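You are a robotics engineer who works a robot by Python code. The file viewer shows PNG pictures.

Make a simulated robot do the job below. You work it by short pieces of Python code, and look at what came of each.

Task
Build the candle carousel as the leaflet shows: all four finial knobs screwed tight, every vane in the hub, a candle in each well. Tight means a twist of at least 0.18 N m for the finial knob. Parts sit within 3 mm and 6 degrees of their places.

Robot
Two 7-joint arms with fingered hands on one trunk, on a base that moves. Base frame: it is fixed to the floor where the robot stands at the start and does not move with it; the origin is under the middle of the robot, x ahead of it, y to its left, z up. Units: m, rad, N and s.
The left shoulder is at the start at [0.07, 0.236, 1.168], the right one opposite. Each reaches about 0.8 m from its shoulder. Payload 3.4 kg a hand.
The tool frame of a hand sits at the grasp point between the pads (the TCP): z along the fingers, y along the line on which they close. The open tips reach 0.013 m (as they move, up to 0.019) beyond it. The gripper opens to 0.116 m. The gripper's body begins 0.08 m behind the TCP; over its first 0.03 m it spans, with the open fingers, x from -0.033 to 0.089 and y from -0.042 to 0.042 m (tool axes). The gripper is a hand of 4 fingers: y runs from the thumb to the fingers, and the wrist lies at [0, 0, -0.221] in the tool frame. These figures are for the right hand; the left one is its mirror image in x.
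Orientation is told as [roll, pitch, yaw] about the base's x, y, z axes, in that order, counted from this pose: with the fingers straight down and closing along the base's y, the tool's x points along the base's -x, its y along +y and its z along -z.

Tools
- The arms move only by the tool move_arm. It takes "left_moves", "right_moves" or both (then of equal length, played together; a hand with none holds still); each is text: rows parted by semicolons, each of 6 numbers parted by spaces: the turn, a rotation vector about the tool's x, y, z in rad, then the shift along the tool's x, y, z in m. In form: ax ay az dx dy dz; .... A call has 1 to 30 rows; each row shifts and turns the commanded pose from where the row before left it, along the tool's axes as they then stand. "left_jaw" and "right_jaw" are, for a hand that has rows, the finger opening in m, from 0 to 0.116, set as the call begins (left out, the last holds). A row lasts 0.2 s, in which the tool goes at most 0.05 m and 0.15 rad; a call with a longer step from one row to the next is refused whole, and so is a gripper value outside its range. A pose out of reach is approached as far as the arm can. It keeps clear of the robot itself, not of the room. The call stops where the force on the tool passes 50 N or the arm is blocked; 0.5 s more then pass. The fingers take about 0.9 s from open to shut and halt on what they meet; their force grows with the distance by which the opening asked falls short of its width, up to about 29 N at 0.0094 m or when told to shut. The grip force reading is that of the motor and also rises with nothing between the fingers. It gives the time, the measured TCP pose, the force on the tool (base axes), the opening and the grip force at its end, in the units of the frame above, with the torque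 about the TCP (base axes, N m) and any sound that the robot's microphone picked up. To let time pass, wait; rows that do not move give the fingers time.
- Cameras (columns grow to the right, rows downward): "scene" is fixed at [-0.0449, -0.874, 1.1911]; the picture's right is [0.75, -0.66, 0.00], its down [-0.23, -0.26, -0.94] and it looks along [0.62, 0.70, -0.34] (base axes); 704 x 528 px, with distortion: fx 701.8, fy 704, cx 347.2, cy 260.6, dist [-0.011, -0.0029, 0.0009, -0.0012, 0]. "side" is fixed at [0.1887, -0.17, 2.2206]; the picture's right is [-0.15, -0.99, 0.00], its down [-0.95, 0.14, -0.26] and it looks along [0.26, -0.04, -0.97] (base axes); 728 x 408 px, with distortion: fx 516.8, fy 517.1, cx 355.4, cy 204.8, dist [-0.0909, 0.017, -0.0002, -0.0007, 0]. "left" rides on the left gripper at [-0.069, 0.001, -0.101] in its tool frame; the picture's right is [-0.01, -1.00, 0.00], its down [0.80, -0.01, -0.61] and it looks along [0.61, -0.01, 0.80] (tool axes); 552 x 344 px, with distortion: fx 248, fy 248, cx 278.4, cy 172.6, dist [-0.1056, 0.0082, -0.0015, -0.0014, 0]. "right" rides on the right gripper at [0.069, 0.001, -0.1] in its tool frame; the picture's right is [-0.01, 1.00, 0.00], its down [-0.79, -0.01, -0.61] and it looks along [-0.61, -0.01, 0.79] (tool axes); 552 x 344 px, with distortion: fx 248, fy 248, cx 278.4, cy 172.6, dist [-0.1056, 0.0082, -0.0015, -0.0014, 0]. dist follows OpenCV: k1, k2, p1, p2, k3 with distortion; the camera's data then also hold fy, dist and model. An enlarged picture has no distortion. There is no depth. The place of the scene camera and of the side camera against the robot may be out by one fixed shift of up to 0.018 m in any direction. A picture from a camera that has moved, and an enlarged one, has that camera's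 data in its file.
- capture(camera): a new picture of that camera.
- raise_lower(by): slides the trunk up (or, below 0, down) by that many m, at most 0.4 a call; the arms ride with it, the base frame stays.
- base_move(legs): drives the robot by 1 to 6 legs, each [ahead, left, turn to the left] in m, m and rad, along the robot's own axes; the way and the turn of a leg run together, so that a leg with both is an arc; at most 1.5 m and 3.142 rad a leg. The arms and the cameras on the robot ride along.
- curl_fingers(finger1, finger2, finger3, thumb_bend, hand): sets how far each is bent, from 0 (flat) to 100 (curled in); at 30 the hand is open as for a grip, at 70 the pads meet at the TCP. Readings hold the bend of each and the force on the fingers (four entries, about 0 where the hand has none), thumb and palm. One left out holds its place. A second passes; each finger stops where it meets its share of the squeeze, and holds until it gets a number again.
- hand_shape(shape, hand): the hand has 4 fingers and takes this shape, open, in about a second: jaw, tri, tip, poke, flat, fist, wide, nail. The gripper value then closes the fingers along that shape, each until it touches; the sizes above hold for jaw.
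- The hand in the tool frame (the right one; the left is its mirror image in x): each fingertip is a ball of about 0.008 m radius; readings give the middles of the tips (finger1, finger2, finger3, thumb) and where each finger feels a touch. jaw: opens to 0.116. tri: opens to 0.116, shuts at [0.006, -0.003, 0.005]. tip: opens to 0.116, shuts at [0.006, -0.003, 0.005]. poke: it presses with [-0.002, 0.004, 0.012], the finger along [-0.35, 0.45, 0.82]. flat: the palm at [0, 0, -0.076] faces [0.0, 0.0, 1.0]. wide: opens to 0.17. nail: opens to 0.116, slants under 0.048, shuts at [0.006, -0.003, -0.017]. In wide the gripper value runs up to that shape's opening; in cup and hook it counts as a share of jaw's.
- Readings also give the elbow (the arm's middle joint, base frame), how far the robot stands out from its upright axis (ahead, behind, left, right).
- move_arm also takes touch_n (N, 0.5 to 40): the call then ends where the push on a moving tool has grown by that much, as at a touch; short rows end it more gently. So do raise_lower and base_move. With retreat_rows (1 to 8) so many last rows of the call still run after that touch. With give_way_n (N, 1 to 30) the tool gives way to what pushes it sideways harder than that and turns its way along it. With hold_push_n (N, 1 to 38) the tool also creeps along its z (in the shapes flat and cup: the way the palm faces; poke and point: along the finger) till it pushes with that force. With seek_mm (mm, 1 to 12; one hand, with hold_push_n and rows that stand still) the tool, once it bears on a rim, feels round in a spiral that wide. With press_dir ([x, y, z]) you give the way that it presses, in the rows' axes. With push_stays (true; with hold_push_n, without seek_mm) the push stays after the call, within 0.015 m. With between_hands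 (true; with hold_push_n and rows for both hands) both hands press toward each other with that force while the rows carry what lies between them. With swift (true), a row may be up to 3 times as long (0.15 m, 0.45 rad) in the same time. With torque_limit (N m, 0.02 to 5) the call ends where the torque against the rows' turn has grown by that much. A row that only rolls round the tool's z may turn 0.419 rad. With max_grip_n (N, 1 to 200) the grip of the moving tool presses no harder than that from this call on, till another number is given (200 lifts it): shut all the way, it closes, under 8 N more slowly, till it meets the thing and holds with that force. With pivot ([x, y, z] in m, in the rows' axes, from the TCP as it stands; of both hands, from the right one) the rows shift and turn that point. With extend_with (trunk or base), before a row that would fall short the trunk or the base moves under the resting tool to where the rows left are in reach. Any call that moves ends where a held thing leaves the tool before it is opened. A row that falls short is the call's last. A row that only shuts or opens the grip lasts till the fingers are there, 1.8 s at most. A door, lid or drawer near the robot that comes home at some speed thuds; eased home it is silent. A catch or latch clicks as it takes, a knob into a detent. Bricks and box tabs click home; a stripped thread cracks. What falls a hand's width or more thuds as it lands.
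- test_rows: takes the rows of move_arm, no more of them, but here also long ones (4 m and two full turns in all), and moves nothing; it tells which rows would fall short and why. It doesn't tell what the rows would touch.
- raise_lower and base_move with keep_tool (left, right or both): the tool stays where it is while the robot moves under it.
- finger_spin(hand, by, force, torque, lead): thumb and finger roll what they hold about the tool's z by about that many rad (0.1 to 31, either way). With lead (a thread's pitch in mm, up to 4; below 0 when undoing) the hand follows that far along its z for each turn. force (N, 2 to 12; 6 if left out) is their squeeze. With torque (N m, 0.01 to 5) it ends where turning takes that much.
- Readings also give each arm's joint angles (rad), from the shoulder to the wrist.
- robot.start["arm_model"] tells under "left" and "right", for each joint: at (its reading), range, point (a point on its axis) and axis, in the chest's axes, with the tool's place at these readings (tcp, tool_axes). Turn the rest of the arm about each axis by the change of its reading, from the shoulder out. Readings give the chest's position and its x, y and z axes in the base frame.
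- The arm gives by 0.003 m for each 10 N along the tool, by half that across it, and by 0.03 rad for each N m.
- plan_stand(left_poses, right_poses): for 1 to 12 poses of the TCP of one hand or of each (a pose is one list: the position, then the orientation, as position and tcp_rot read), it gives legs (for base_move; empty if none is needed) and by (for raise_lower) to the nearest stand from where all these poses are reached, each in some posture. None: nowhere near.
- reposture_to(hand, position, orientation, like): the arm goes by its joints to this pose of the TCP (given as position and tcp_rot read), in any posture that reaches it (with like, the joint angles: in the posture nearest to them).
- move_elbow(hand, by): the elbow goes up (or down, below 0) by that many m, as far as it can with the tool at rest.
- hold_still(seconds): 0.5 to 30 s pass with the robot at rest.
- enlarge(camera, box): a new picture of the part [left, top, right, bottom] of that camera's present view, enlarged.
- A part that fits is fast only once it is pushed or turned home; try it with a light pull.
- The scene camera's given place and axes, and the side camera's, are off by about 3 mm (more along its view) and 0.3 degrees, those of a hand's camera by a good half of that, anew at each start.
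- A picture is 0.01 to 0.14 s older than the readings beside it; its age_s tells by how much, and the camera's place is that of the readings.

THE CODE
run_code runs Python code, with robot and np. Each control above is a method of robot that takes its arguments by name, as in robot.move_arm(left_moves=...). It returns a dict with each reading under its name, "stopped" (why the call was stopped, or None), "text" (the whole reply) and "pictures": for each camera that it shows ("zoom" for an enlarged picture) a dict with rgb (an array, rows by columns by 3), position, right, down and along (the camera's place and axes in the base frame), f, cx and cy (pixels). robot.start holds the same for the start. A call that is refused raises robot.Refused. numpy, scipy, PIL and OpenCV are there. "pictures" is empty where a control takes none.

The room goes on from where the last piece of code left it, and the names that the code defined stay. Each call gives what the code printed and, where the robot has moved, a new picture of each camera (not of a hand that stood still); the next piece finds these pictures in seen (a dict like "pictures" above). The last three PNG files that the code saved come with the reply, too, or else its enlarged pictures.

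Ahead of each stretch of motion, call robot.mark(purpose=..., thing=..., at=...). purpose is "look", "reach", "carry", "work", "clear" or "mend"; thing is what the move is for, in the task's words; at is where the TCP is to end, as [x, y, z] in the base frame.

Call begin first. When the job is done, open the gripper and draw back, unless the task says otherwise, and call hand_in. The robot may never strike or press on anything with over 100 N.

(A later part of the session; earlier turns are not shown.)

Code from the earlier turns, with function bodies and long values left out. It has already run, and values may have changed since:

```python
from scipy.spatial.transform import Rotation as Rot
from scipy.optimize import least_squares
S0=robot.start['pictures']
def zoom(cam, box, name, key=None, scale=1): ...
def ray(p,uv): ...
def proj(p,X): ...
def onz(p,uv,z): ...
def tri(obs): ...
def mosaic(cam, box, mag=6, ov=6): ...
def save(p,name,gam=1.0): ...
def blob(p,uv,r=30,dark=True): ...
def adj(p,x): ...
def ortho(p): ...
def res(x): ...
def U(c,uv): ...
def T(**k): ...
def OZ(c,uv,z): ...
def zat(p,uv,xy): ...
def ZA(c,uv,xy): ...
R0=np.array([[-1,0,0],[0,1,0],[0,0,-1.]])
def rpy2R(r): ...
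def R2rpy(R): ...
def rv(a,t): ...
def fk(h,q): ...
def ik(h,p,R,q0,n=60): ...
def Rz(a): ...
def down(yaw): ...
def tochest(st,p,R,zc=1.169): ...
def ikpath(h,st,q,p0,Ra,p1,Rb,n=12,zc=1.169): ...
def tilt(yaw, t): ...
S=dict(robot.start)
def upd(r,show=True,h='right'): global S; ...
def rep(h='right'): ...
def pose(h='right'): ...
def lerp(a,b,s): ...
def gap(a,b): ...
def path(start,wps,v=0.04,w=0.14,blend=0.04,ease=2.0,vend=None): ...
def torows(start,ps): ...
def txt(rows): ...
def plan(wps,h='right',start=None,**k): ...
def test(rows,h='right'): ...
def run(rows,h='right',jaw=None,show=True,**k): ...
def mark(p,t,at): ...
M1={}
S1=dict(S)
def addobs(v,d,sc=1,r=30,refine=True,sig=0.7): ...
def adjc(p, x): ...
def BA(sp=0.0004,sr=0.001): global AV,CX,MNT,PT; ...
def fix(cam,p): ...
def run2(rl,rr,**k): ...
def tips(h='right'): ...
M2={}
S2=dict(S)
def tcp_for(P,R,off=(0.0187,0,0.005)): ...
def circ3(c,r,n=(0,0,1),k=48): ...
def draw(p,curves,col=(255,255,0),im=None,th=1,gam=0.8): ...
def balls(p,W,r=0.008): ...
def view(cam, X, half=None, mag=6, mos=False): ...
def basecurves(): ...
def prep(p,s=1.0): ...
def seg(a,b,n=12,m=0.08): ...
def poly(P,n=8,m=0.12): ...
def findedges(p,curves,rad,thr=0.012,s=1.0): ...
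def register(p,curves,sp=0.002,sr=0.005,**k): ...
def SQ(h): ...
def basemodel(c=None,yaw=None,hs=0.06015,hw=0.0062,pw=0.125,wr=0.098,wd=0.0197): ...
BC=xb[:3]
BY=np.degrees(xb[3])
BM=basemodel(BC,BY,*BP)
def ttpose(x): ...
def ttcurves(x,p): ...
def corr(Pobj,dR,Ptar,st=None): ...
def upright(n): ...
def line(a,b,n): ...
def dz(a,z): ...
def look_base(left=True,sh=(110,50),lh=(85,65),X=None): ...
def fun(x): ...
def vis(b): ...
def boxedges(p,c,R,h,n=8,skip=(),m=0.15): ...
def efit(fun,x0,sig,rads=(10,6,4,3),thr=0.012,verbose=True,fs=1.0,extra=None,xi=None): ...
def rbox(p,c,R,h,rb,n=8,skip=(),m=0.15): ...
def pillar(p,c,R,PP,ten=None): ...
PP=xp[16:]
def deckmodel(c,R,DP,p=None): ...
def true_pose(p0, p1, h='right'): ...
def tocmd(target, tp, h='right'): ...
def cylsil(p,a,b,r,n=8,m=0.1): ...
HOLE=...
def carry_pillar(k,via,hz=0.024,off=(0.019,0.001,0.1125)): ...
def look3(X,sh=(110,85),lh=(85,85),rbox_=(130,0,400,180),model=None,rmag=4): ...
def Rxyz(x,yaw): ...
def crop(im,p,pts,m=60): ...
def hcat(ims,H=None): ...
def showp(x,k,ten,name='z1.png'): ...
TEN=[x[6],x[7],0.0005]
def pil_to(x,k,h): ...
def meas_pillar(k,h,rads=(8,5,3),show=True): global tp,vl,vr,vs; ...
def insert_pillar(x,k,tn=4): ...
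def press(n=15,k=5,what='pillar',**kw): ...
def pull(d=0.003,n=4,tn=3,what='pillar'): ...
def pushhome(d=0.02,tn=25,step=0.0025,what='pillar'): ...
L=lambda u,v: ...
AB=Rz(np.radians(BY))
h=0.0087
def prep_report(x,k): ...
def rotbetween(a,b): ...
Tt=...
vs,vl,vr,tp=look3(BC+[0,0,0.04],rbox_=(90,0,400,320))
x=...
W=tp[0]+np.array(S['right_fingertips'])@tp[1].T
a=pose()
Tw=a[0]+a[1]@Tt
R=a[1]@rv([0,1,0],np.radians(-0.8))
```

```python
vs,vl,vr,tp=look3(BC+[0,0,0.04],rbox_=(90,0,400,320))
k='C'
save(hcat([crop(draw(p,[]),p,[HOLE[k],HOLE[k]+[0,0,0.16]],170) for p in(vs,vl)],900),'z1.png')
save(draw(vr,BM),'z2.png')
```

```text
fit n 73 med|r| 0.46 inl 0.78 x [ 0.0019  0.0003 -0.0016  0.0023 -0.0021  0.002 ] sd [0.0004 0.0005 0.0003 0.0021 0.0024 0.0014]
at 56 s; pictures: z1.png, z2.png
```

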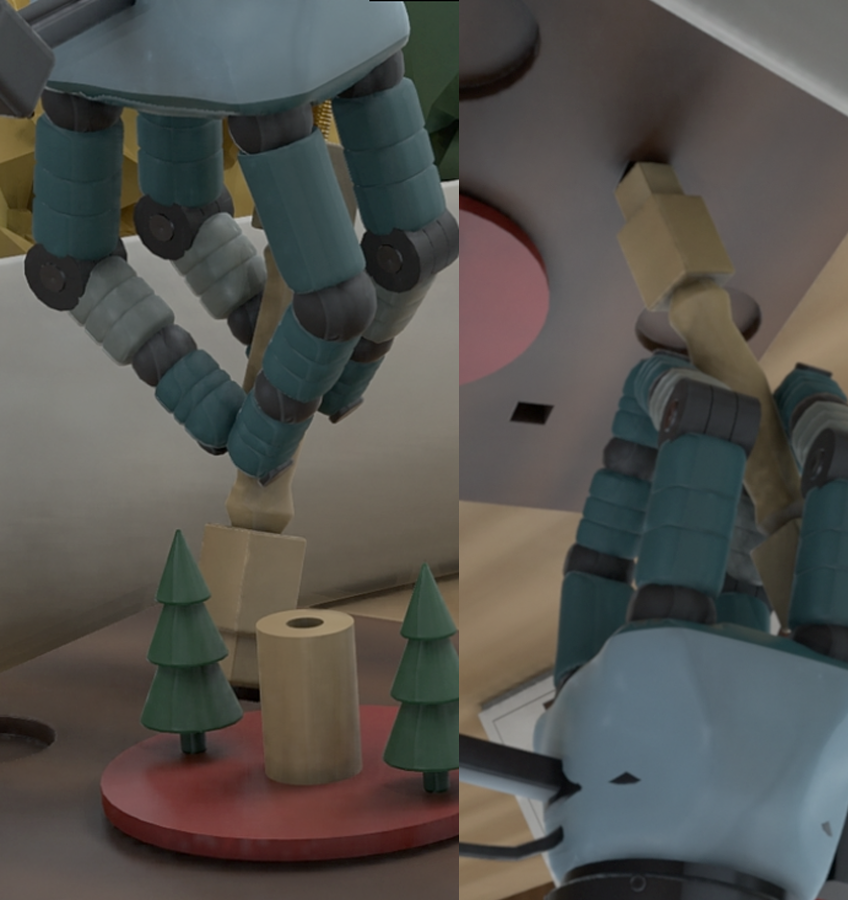

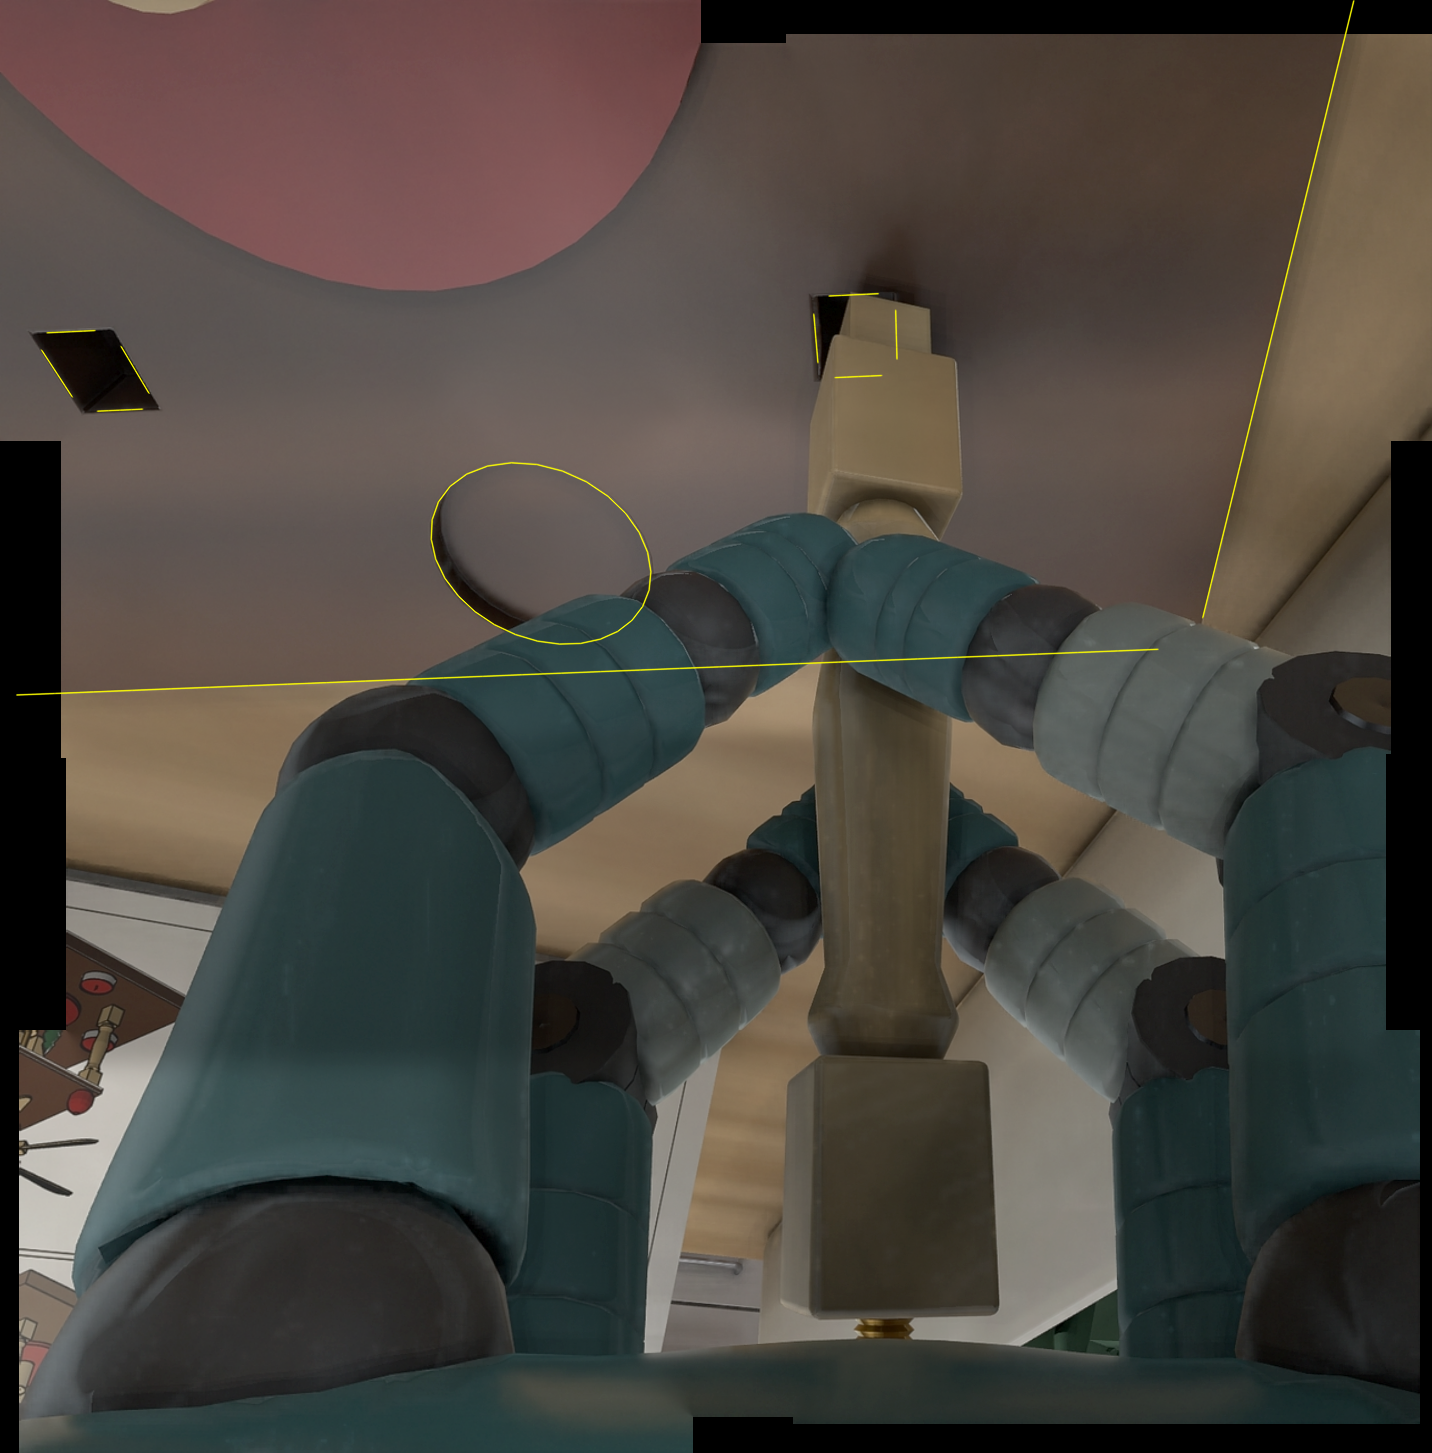

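```python
pts=[((-h,h,0.1202),(998,1310)),((-h,-h,0.1202),(814,1316)),((-h,-h,0.0976),(820,1057)),((-h,h,0.0976),(987,1062)),((-h,-h,0.0003),(834,336)),((-h,h,0.0003),(956,358)),((-h,-h,0.0237),(832,472)),((-h,h,0.0237),(961,494)),((-0.006,0.006,-0.0122),(930,309)),((h,-h,0.1202),(782,1304))]
s=least_squares(lambda x:np.r_[np.concatenate([proj(vr,x[:3]+Rxyz(x[3:],BY)@np.array(q))[0]-uv for q,uv in pts]),(x[2]-HOLE['C'][2]-0.013)/0.0005],np.r_[HOLE['C']+[0,0,0.012],0,0.2,0],x_scale=0.01); print(s.x,s.fun.round(1))
x=efit(lambda x:[(p,pillar(p,x[:3],Rxyz(x[3:],BY),PP,TEN)) for p in(vs,vl,vr)],s.x,[0.003]*3+[0.03]*2+[0.1],rads=(6,4,3),thr=0.008)
prep_report(x,'C'); showp(x,'C',TEN)
```

```text
[ 0.5991  0.1837  0.8145 -0.1055  0.32   -0.2841] [-0.6  1.4  0.3 -0.3 -0.2  0.2 -0.7  1.1  1.2  0.6 -1.1  2.9  0.4 -2.6 -0.2 -2.5 -0.7  0.3  1.4 -1.6  1.7]
fit n 229 med|r| 1.01 inl 0.65 x [ 0.5991  0.1837  0.8141 -0.1072  0.3263 -0.304 ] sd [0.0001 0.0001 0.     0.0007 0.0013 0.006 ]
tip [-1.2559  3.8874  1.94  ] [ -6.1443  18.6944 -17.4198] axis in base axes [ 0.3358 -0.0249  0.9416]
0.05 [0.0035 0.0017 0.0092]
0.06 [-0.0014  0.0017  0.0005]
0.07 [-0.0063  0.0017 -0.0082]
0.141 [-0.0409  0.0014 -0.0702]
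corners [[ 5.8452  7.8471 -0.488 ]
 [-4.924  11.3891  3.4463]
 [-8.357  -0.0723  4.368 ]
 [ 2.4122 -3.6144  0.4337]]
at 56 s; pictures: z1.png
```

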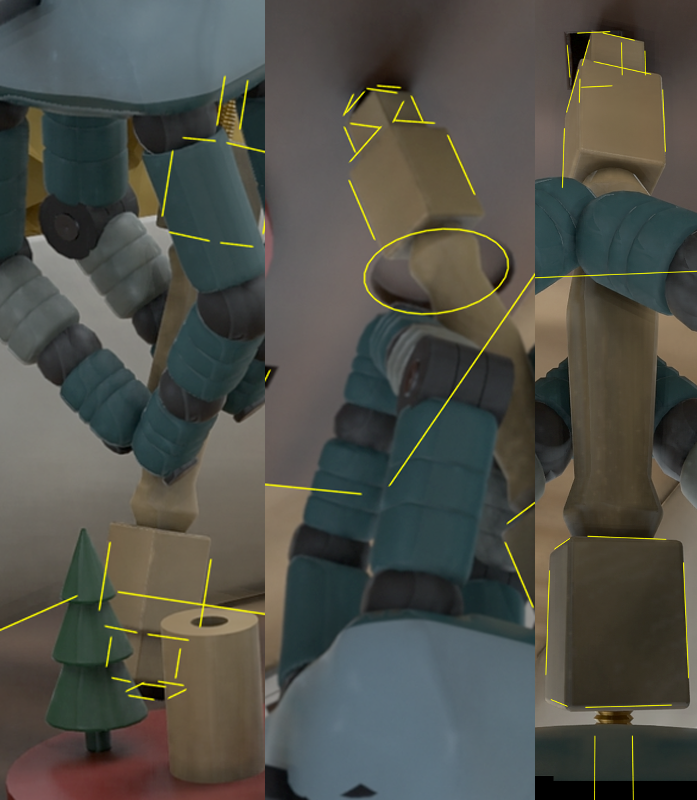

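```python
mark('mend','pillar',pose()[0])
r=upd(robot.curl_fingers(finger1=67,finger2=69,finger3=69,thumb_bend=67,hand='right')); tips()
tipc=HOLE['C']+AB@[-0.0014,0.0039,0.0015]; la=np.radians(15); az=np.radians(-4)
u=AB@[np.sin(la)*np.cos(az),np.sin(la)*np.sin(az),np.cos(la)]
Rp=Rz(np.radians(BY-3))@rv([0,1,0],np.radians(7))@R0
Tw=tipc+0.1535*u
t=tocmd((Tw-Rp@[-0.019,0,-0.0795+0.007],Rp),tp)
def about(a,b,piv,ss):
    piv=np.array(piv); A=(a[0]+a[1]@piv,a[1]); B=(b[0]+b[1]@piv,b[1])
    return [(q[0]-q[1]@piv,q[1]) for q in [lerp(A,B,s) for s in ss]]
def sm(n): return (1-np.cos(np.linspace(0,np.pi,n+1)[1:]))/2
a=pose(); ps=about(a,t,(-0.019,0,0.005),sm(9))
mark('mend','pillar',t[0]); print(t[0]-a[0])
r=run(torows(a,ps)); tips()
```

```text
t 57.4 stop: None | p [0.6154, 0.1873, 0.8722] rpy [ 0.7 -9.4 20.7] F [0.4, 0.8, 0.4] M [0.01, -0.03, -0.02] w 0.009 g 0.0
tips tool [[0.019, 0.0107, 0.0045], [-0.0184, 0.0101, 0.0052], [-0.0195, -0.0088, 0.005], [0.0188, -0.0128, 0.006]] forces [0.1, 0.2, 0.0, 0.1, 0.0, 0.0]
[-0.0109 -0.0022  0.0099]
t 59.7 stop: None | p [0.6044, 0.1851, 0.8815] rpy [ 0.   7.3 19.3] F [-0.3, -0.1, 0.2] M [0.01, 0.02, -0.01] w 0.0098 g 0.0
   >> right joints allow a turn about the tool's z of: [0.698, -5.236]
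tips tool [[0.019, 0.0128, 0.0043], [-0.0184, 0.0101, 0.0052], [-0.0195, -0.0088, 0.005], [0.0188, -0.0128, 0.006]] forces [0.0, 0.1, 0.0, 0.0, 0.0, 0.1]
at 60 s; pictures: scene, right, side
```

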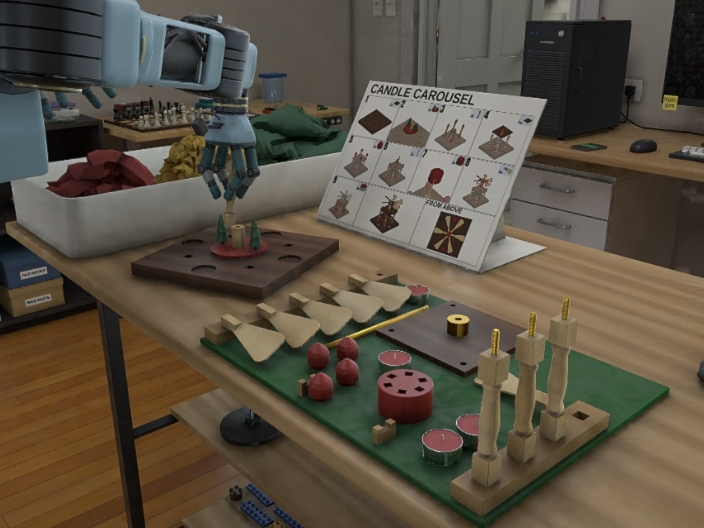

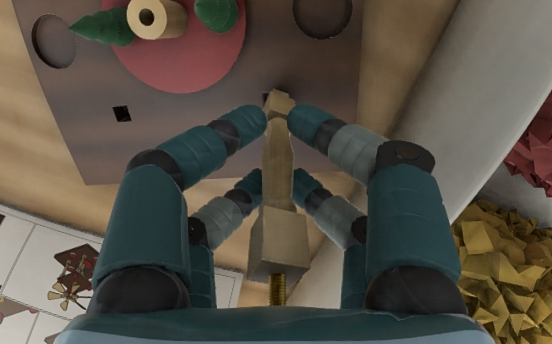

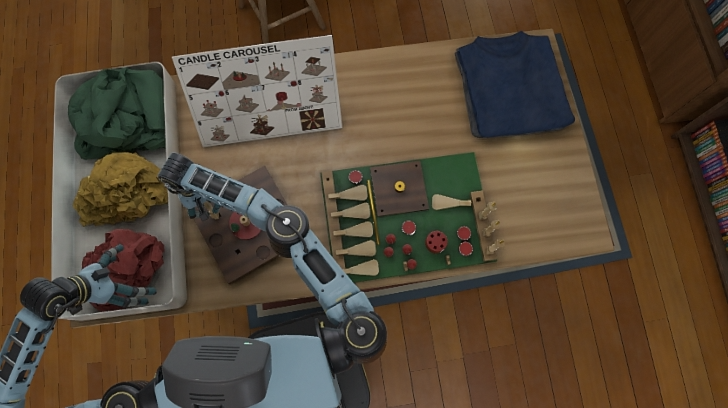

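```python
def fitpil(xi,rads=(14,8,6,4,3),k='C',box=(90,0,400,320),yaws=(0,)):
    global vs,vl,vr,tp
    vs,vl,vr,tp=look3(BC+[0,0,0.04],rbox_=box)
    return refit(xi,rads,k,yaws)
def pscore(x):
    sc=[]
    for p in(vs,vl,vr):
        c=pillar(p,x[:3],Rxyz(x[3:],BY),PP,TEN); e=findedges(p,c,3,0.008,s=p.get('blur',1.0))
        r=((proj(p,np.vstack(c))-e[0])*e[1]).sum(1); sc.append(float((np.exp(-0.5*(r/1.5)**2)*e[2]).sum()))
    return sc
def refit(xi,rads,k,yaws=(0,)):
    best=None
    for dy in yaws:
        x=efit(lambda x:[(p,pillar(p,x[:3],Rxyz(x[3:],BY),PP,TEN)) for p in(vs,vl,vr)],np.array(xi)+[0,0,0,0,0,dy],[0.003]*3+[0.03]*2+[0.15],rads=rads,thr=0.008,verbose=False)
        sc=pscore(x); print(np.round(sc),x)
        if best is None or sum(sc)>best[0]: best=(sum(sc),x)
    x=best[1]; prep_report(x,k); showp(x,k,TEN)
    save(draw(vr,pillar(vr,x[:3],Rxyz(x[3:],BY),PP,TEN)+balls(vr,tp[0]+np.array(S['right_fingertips'])@tp[1].T))[250:,550:1200],'z2.png')
    return x
rvx=Rot.from_matrix(upright(u).T).as_rotvec()
x=fitpil(np.r_[tipc+u*0.0122,rvx[:2],-0.35],rads=(20,14,8,6,4,3),yaws=(0,-0.12))
```

```text
fit n 90 med|r| 0.54 inl 0.84 x [ 0.0011  0.0006 -0.002   0.0026 -0.0016  0.0017] sd [0.0005 0.0004 0.0002 0.002  0.0026 0.0008]
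[44. 67. 73.] [ 0.5964  0.1836  0.8148 -0.0721  0.2193 -0.4288]
[44. 67. 73.] [ 0.5964  0.1836  0.8148 -0.0722  0.2193 -0.4291]
tip [-2.5363  4.7379  2.2738] [ -4.1346  12.5677 -24.5877] axis in base axes [ 0.2282 -0.0168  0.9735]
0.05 [-0.0039  0.0005  0.0158]
0.06 [-0.0049  0.0005  0.0059]
0.07 [-0.006   0.0005 -0.0041]
0.141 [-0.0135  0.0003 -0.0747]
corners [[  5.212    7.7124   0.5085]
 [ -5.4022  12.6835   3.0831]
 [-10.2846   1.7634   4.0391]
 [  0.3295  -3.2077   1.4644]]
at 60 s; pictures: z1.png, z2.png
```

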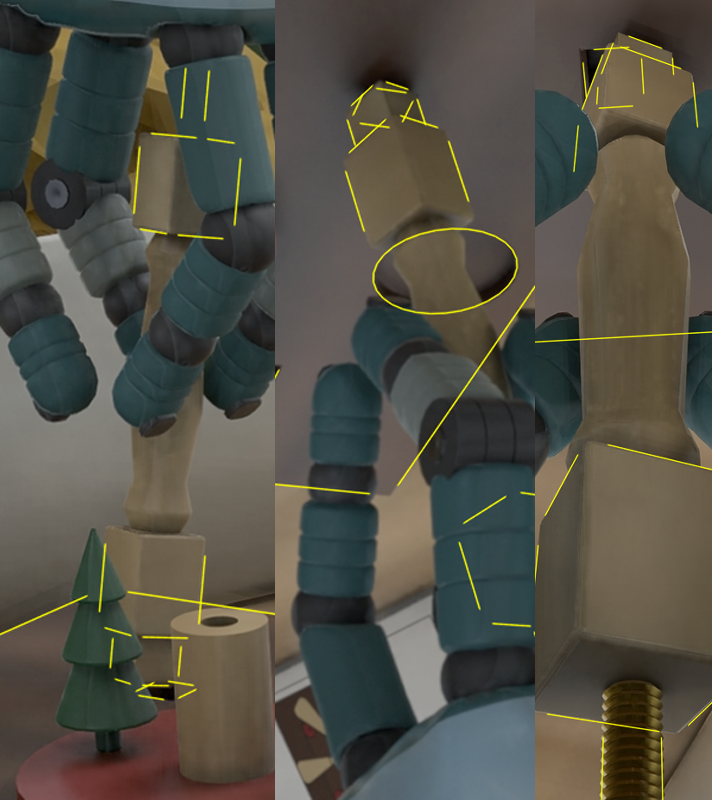

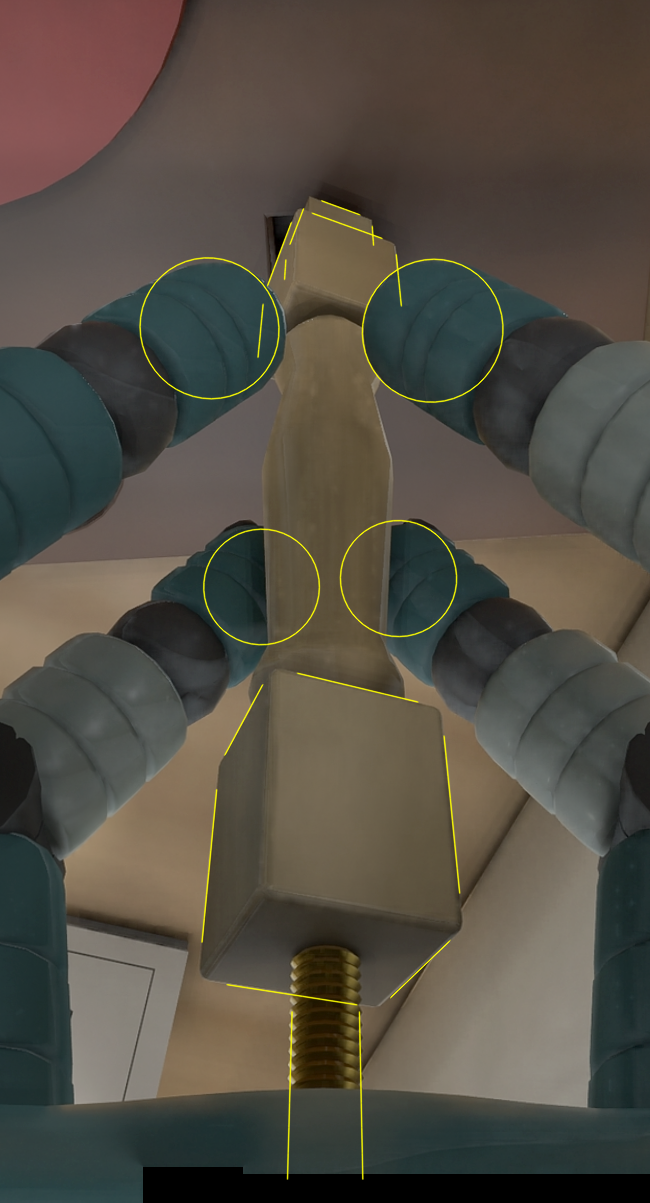

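```python
mark('mend','pillar',pose()[0]+pose()[1][:,2]*0.005)
r=run([np.array([0,0,0,0,0,0.0012])]*4+[np.zeros(6)]*4,hold_push_n=3); tips()
ok=S['right_finger forces'][5]>1.5
print(ok)
if ok: x=fitpil(x,rads=(8,6,4,3))
```

```text
t 61.6 stop: None | p [0.604, 0.1855, 0.8747] rpy [ 0.   7.2 19.3] F [0.8, 0.2, 2.5] M [0.02, -0.05, 0.03] w 0.0098 g 1.6
   >> right joints allow a turn about the tool's z of: [0.698, -5.236]
tips tool [[0.019, 0.0128, 0.0043], [-0.0184, 0.0101, 0.0052], [-0.0195, -0.0088, 0.005], [0.0188, -0.0128, 0.006]] forces [0.1, 0.0, 0.1, 0.0, 0.0, 2.9]
True
fit n 83 med|r| 0.49 inl 0.88 x [ 0.002   0.0006 -0.0026  0.0033 -0.0014  0.0005] sd [0.0005 0.0004 0.0002 0.0019 0.0025 0.0009]
[44. 67. 67.] [ 0.5963  0.1836  0.8148 -0.0747  0.2266 -0.437 ]
tip [-2.7687  4.7301  2.2757] [ -4.2796  12.982  -25.0399] axis in base axes [ 0.2357 -0.0172  0.9717]
0.05 [-0.0026  0.0002  0.0085]
0.06 [-0.0037  0.0002 -0.0014]
0.07 [-0.0049  0.0002 -0.0113]
0.141 [-0.0131  0.     -0.0818]
corners [[  4.9881   7.6427   0.4459]
 [ -5.5673  12.6985   3.0958]
 [-10.5256   1.8176   4.1055]
 [  0.0298  -3.2383   1.4555]]
at 62 s; pictures: scene, right, side, z1.png, z2.png
```

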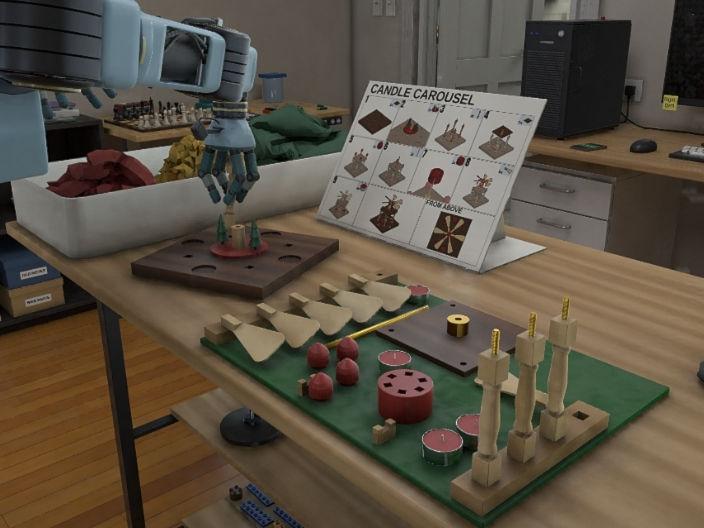

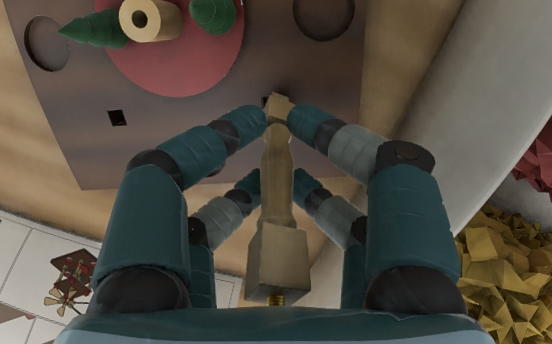

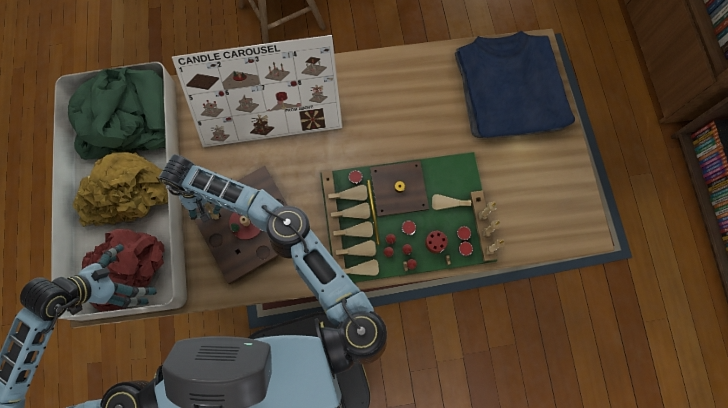

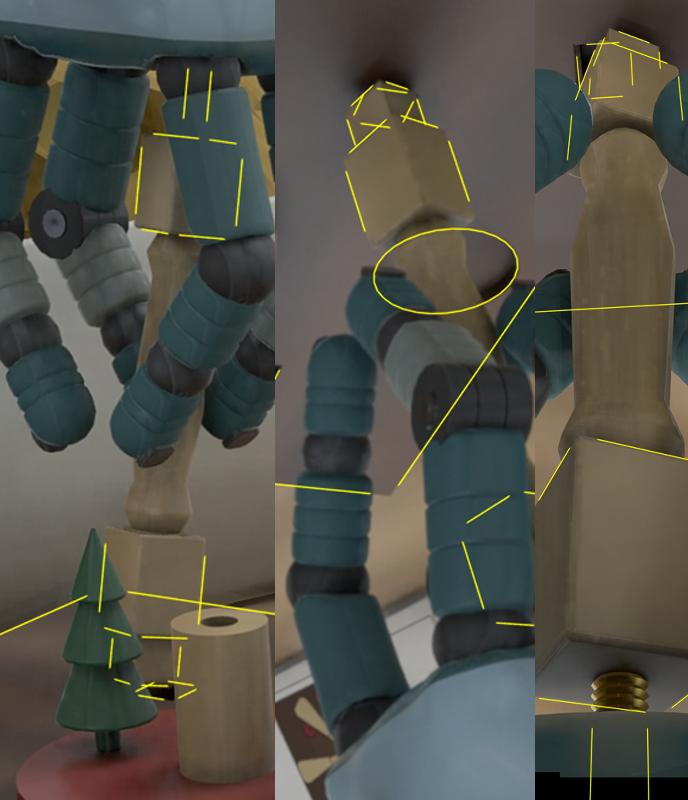

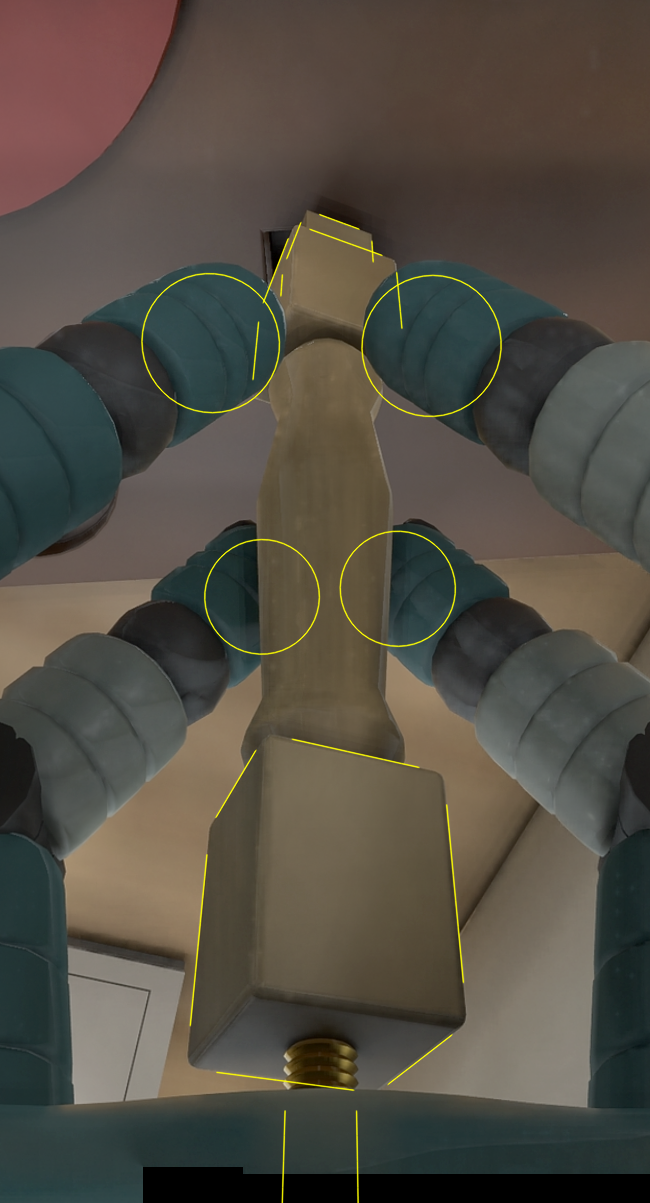

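```python
def camA(p): return np.stack([p['right'],p['down'],p['along']],1)
for nm,p_,s_ in [('start',S0['right'],robot.start),('1',M1['right'],S1),('2',M2['right'],S2)]:
    R=rpy2R(s_['right_tcp_rot']); print(nm,R.T@(p_['position']-np.array(s_['right_position'])),(R.T@camA(ortho(p_))).T.ravel())
c=robot.capture(camera='right'); print(c.keys()); p_=c['pictures']['right']; R=pose()[1]
print('now',R.T@(p_['position']-pose()[0]),(R.T@camA(ortho(p_))).T.ravel())
print(c['text'])
```

```text
start [ 0.0691  0.0013 -0.0996] [-0.0088  1.      0.0006 -0.7929 -0.0066 -0.6093 -0.6092 -0.0059  0.793 ]
1 [ 0.0674  0.0017 -0.0995] [-0.01    0.9999  0.0006 -0.7941 -0.0076 -0.6077 -0.6077 -0.0066  0.7942]
2 [ 0.0682  0.0017 -0.1005] [-0.0078  1.      0.0024 -0.7954 -0.0048 -0.6061 -0.6061 -0.0067  0.7954]
dict_keys(['stopped', 'text', 'taken', 'pictures'])
now [ 0.0693  0.0013 -0.1004] [-0.0087  1.     -0.0003 -0.7933 -0.0071 -0.6088 -0.6087 -0.0051  0.7933]
taken
at 62 s; pictures: none, as the robot has not moved
```

```python
TM0=ortho(dict(position=np.array([0.069,0.0013,-0.100]),right=np.array([-0.0088,1,0.0006]),down=np.array([-0.794,-0.0066,-0.608]),along=np.array([-0.608,-0.006,0.794])))
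TM=adjc(TM0,MNT['right']); print(TM)
def true_pose(p0,p1,h='right'):
    R=camA(p1)@camA(TM).T; return p1['position']-R@TM['position'],R
def intool(p,tm=None):
    q=dict(p); q.update({k:(tm or TM)[k] for k in('position','right','down','along')}); return q
tp=true_pose(None,vr); prep_report(x,'C')
q=intool(vr); tl=np.array(S['right_fingertips']); tl[:,0]=[0.019,-0.019,-0.019,0.019]; tl[:,2]=0.005
save(draw(q,balls(q,tl))[450:1000,500:1250],'z1.png')
q=intool(M2['right']); tl=np.array([[.019,.028,.005],[-.019,.028,.005],[-.019,-.028,.005],[.019,-.028,.005]])
save(draw(q,balls(q,tl))[880:1650,0:1200],'z2.png')
```

```text
{'position': array([ 0.0711,  0.0018, -0.0996]), 'right': array([-0.0114,  0.9999,  0.0009]), 'down': array([-0.794 , -0.0085, -0.6078]), 'along': array([-0.6078, -0.0077,  0.7941])}
tip [-2.7687  4.7301  2.2757] [ -4.2796  12.982  -25.0399] axis in base axes [ 0.2357 -0.0172  0.9717]
0.05 [-0.0028  0.0001  0.0091]
0.06 [-0.0039  0.0001 -0.0009]
0.07 [-0.0051  0.0001 -0.0108]
0.141 [-0.0134  0.     -0.0813]
corners [[  4.9881   7.6427   0.4459]
 [ -5.5673  12.6985   3.0958]
 [-10.5256   1.8176   4.1055]
 [  0.0298  -3.2383   1.4555]]
at 62 s; pictures: z1.png, z2.png
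```

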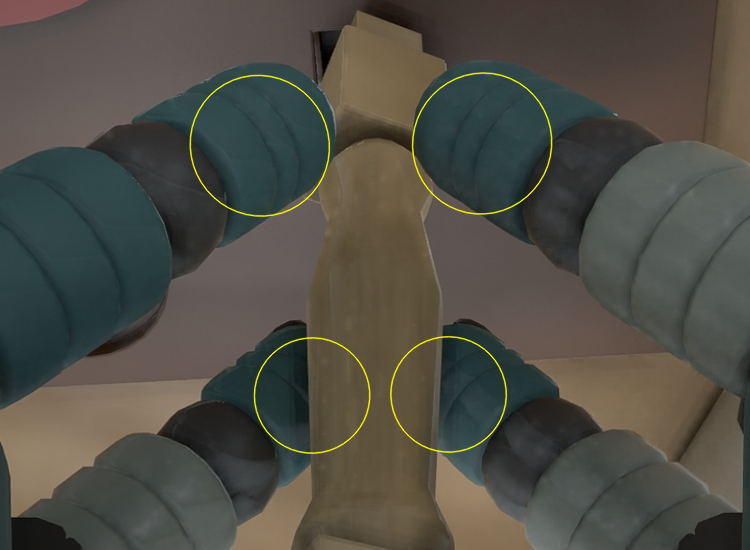

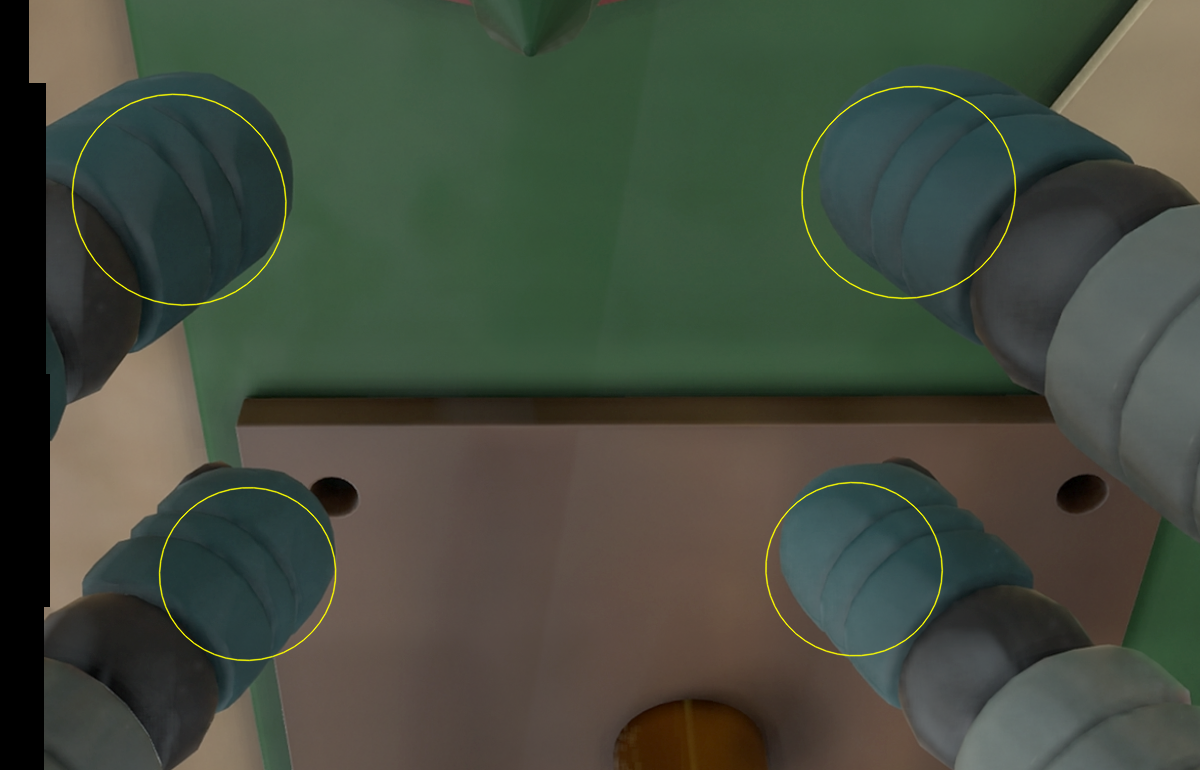

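```python
TM['position']=np.array([0.0693,0.0010,-0.1005]); tp=true_pose(None,vr); prep_report(x,'C')
mark('mend','pillar',pose()[0])
r=upd(robot.curl_fingers(finger2=61,finger3=61,hand='right')); tips()
u=Rxyz(x[3:],BY)[:,2]; l0=np.arccos(u[2]); l1=l0-np.radians(9.2); d=np.r_[u[:2]/np.linalg.norm(u[:2]),0]
a=pose(); ps=[]
for s_ in sm(8):
    l=l0+(l1-l0)*s_; ps.append((a[0]+d*0.1535*(np.sin(l)-np.sin(l0))+[0,0,0.1535*(np.cos(l)-np.cos(l0))+0.008*(np.sin(l)-np.sin(l0))-0.0005*s_],a[1]))
if S['right_finger forces'][5]>1.5:
    mark('mend','pillar',ps[-1][0]); r=run(torows(a,ps),hold_push_n=3.5); tips()
    u1=d*np.sin(l1)+[0,0,np.cos(l1)]; rvx=Rot.from_matrix(upright(u1).T).as_rotvec()
    x=fitpil(np.r_[HOLE['C']+AB@[-0.0028,0.0047,0.0009]+u1*0.0122,rvx[:2],x[5]],rads=(20,14,8,6,4,3))
```

```text
tip [-2.7687  4.7301  2.2757] [ -4.2796  12.982  -25.0399] axis in base axes [ 0.2357 -0.0172  0.9717]
0.05 [-0.0046 -0.0006  0.0082]
0.06 [-0.0058 -0.0007 -0.0018]
0.07 [-0.0069 -0.0007 -0.0117]
0.141 [-0.0152 -0.0007 -0.0822]
corners [[  4.9881   7.6427   0.4459]
 [ -5.5673  12.6985   3.0958]
 [-10.5256   1.8176   4.1055]
 [  0.0298  -3.2383   1.4555]]
t 62.7 stop: None | p [0.6039, 0.1854, 0.8748] rpy [ 0.   7.2 19.3] F [-0.3, 0.0, 2.8] M [-0.01, -0.03, -0.03] w 0.0098 g 1.7
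tips tool [[0.019, 0.0128, 0.0043], [-0.0188, 0.019, 0.0047], [-0.019, -0.0195, 0.0052], [0.0188, -0.0128, 0.006]] forces [0.0, 0.0, 0.2, 0.1, 0.0, 2.9]
t 64.7 stop: None | p [0.5805, 0.178, 0.8774] rpy [-0.1  7.  19.2] F [0.3, -0.2, 3.7] M [0.06, -0.1, 0.0] w 0.0098 g 1.8
   >> right joints allow a turn about the tool's z of: [0.524, -5.236]
tips tool [[0.019, 0.0128, 0.0043], [-0.0189, 0.0202, 0.0049], [-0.0198, -0.0206, 0.0056], [0.0188, -0.0128, 0.006]] forces [0.0, 0.0, 0.1, 0.1, 0.0, 4.4]
fit n 94 med|r| 0.46 inl 0.88 x [ 0.0022  0.0007 -0.003   0.0029 -0.0004  0.0025] sd [0.0005 0.0004 0.0003 0.0017 0.0024 0.0008]
[42. 38. 75.] [ 0.5943  0.1829  0.8142 -0.025   0.0733 -0.4062]
tip [-2.8709  4.7158  1.3432] [ -1.4298   4.1983 -23.2709] axis in base axes [ 0.0772 -0.0049  0.997 ]
0.05 [-0.0189 -0.001   0.0081]
0.06 [-0.0185 -0.0009 -0.0019]
0.07 [-0.018  -0.0009 -0.0119]
0.141 [-0.0148 -0.0007 -0.0828]
corners [[  4.9885   7.8587   0.7502]
 [ -6.0015  12.5975   1.6241]
 [-10.7303   1.573    1.9362]
 [  0.2597  -3.1658   1.0623]]
at 65 s; pictures: scene, right, side, z1.png, z2.png
```

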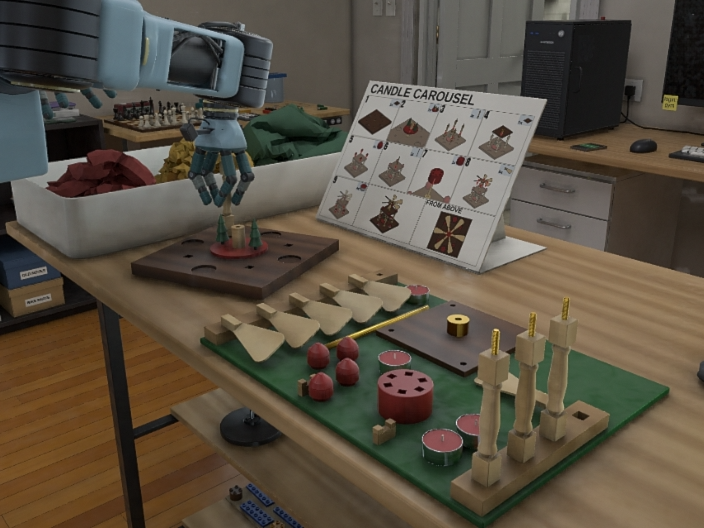

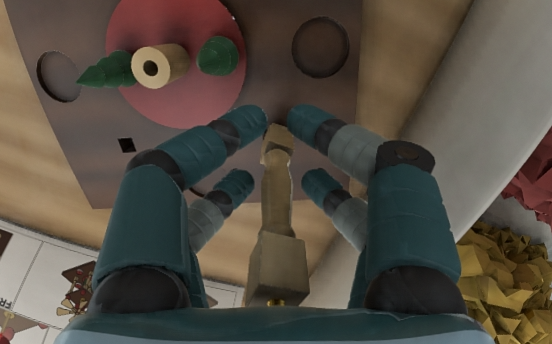

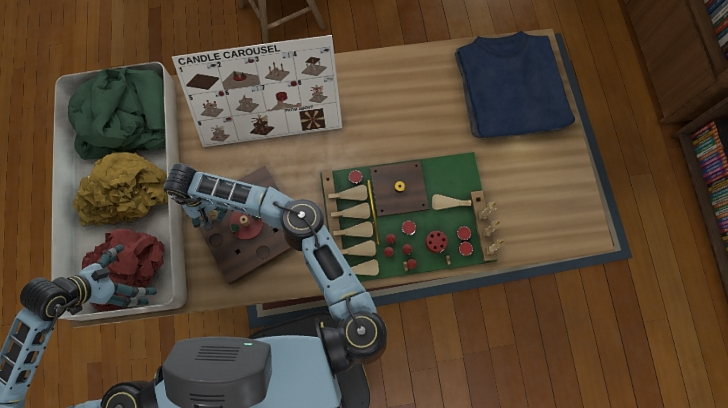

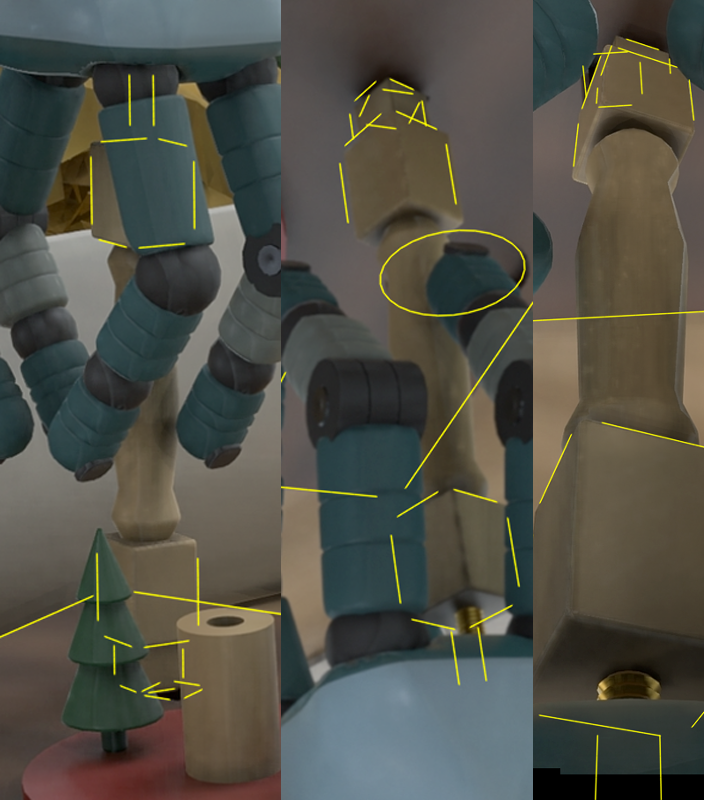

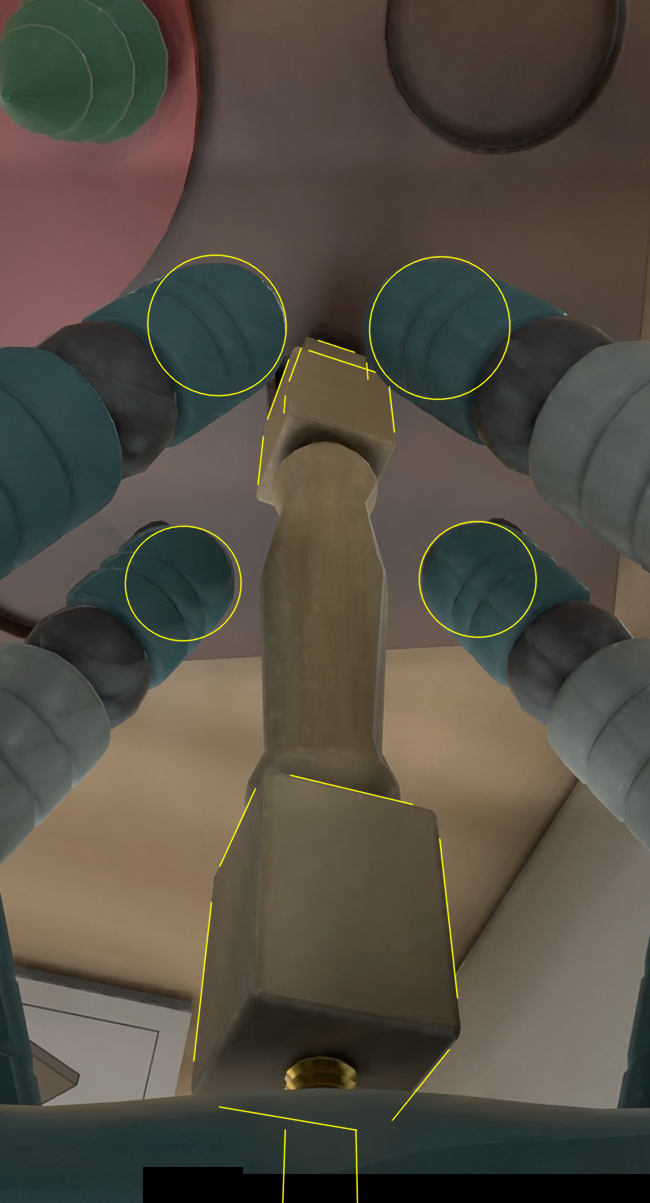

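```python
mark('mend','pillar',pose()[0])
r=run([np.zeros(6)]*6,jaw=0.011); tips(); print(S.get('right_touch'))
```

```text
t 66.5 stop: None | p [0.5805, 0.1776, 0.8773] rpy [-0.2  7.2 19.2] F [0.8, -0.6, 4.9] M [0.0, -0.11, -0.04] w 0.0126 g 0.0
   >> right joints allow a turn about the tool's z of: [0.524, -5.236]
tips tool [[0.0188, 0.0136, 0.0038], [-0.0191, 0.0137, 0.0053], [-0.0191, -0.0148, 0.0043], [0.0178, -0.0136, 0.0043]] forces [0.1, 1.2, 2.0, 0.0, 0.1, 5.0]
[None, [-0.0179, 0.0084, 0.0054], [-0.0196, -0.0075, 0.0053], None]
at 67 s; pictures: scene, right, side
```

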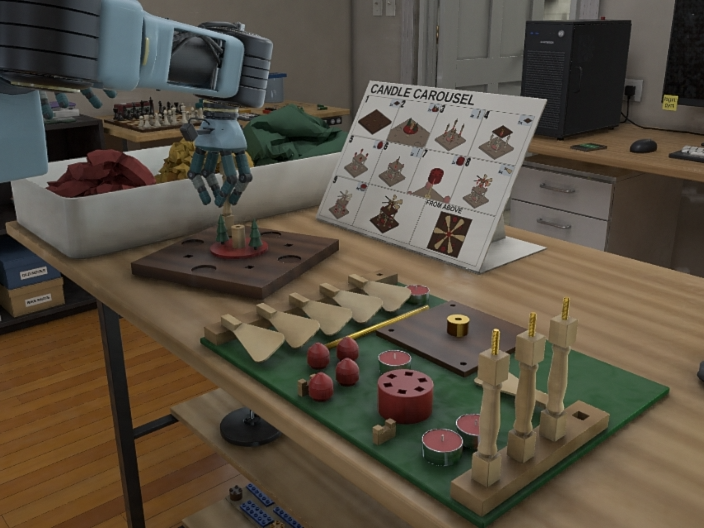

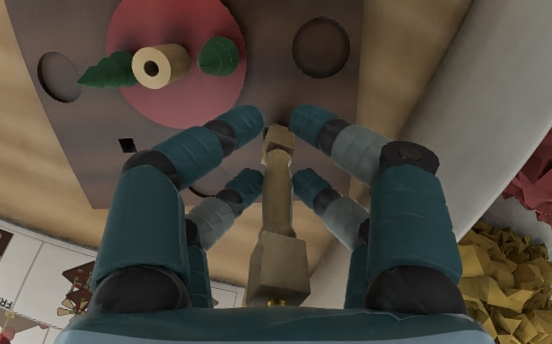

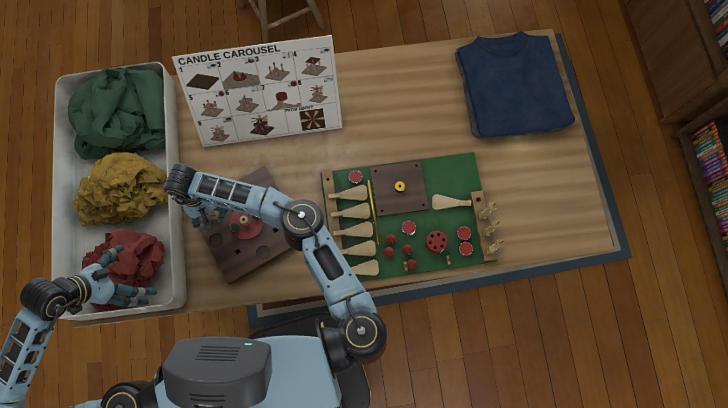

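```python
r=run([np.zeros(6)]*6,jaw=0.007); tips(); print(S.get('right_touch'))
```

```text
t 68.8 stop: None | p [0.5805, 0.1776, 0.8772] rpy [-0.2  7.2 19.1] F [1.1, -0.6, 3.7] M [0.0, -0.12, -0.05] w 0.0106 g 12.1
   >> right joints allow a turn about the tool's z of: [0.524, -5.236]
tips tool [[0.0189, 0.0043, 0.0012], [-0.0189, 0.0131, 0.0035], [-0.019, -0.0133, 0.0045], [0.0188, -0.0075, 0.0023]] forces [0.0, 9.6, 10.7, 0.0, 0.0, 6.1]
[None, [-0.0181, 0.0077, 0.0037], [-0.0187, -0.0082, 0.0044], None]
at 69 s; pictures: scene, side
```

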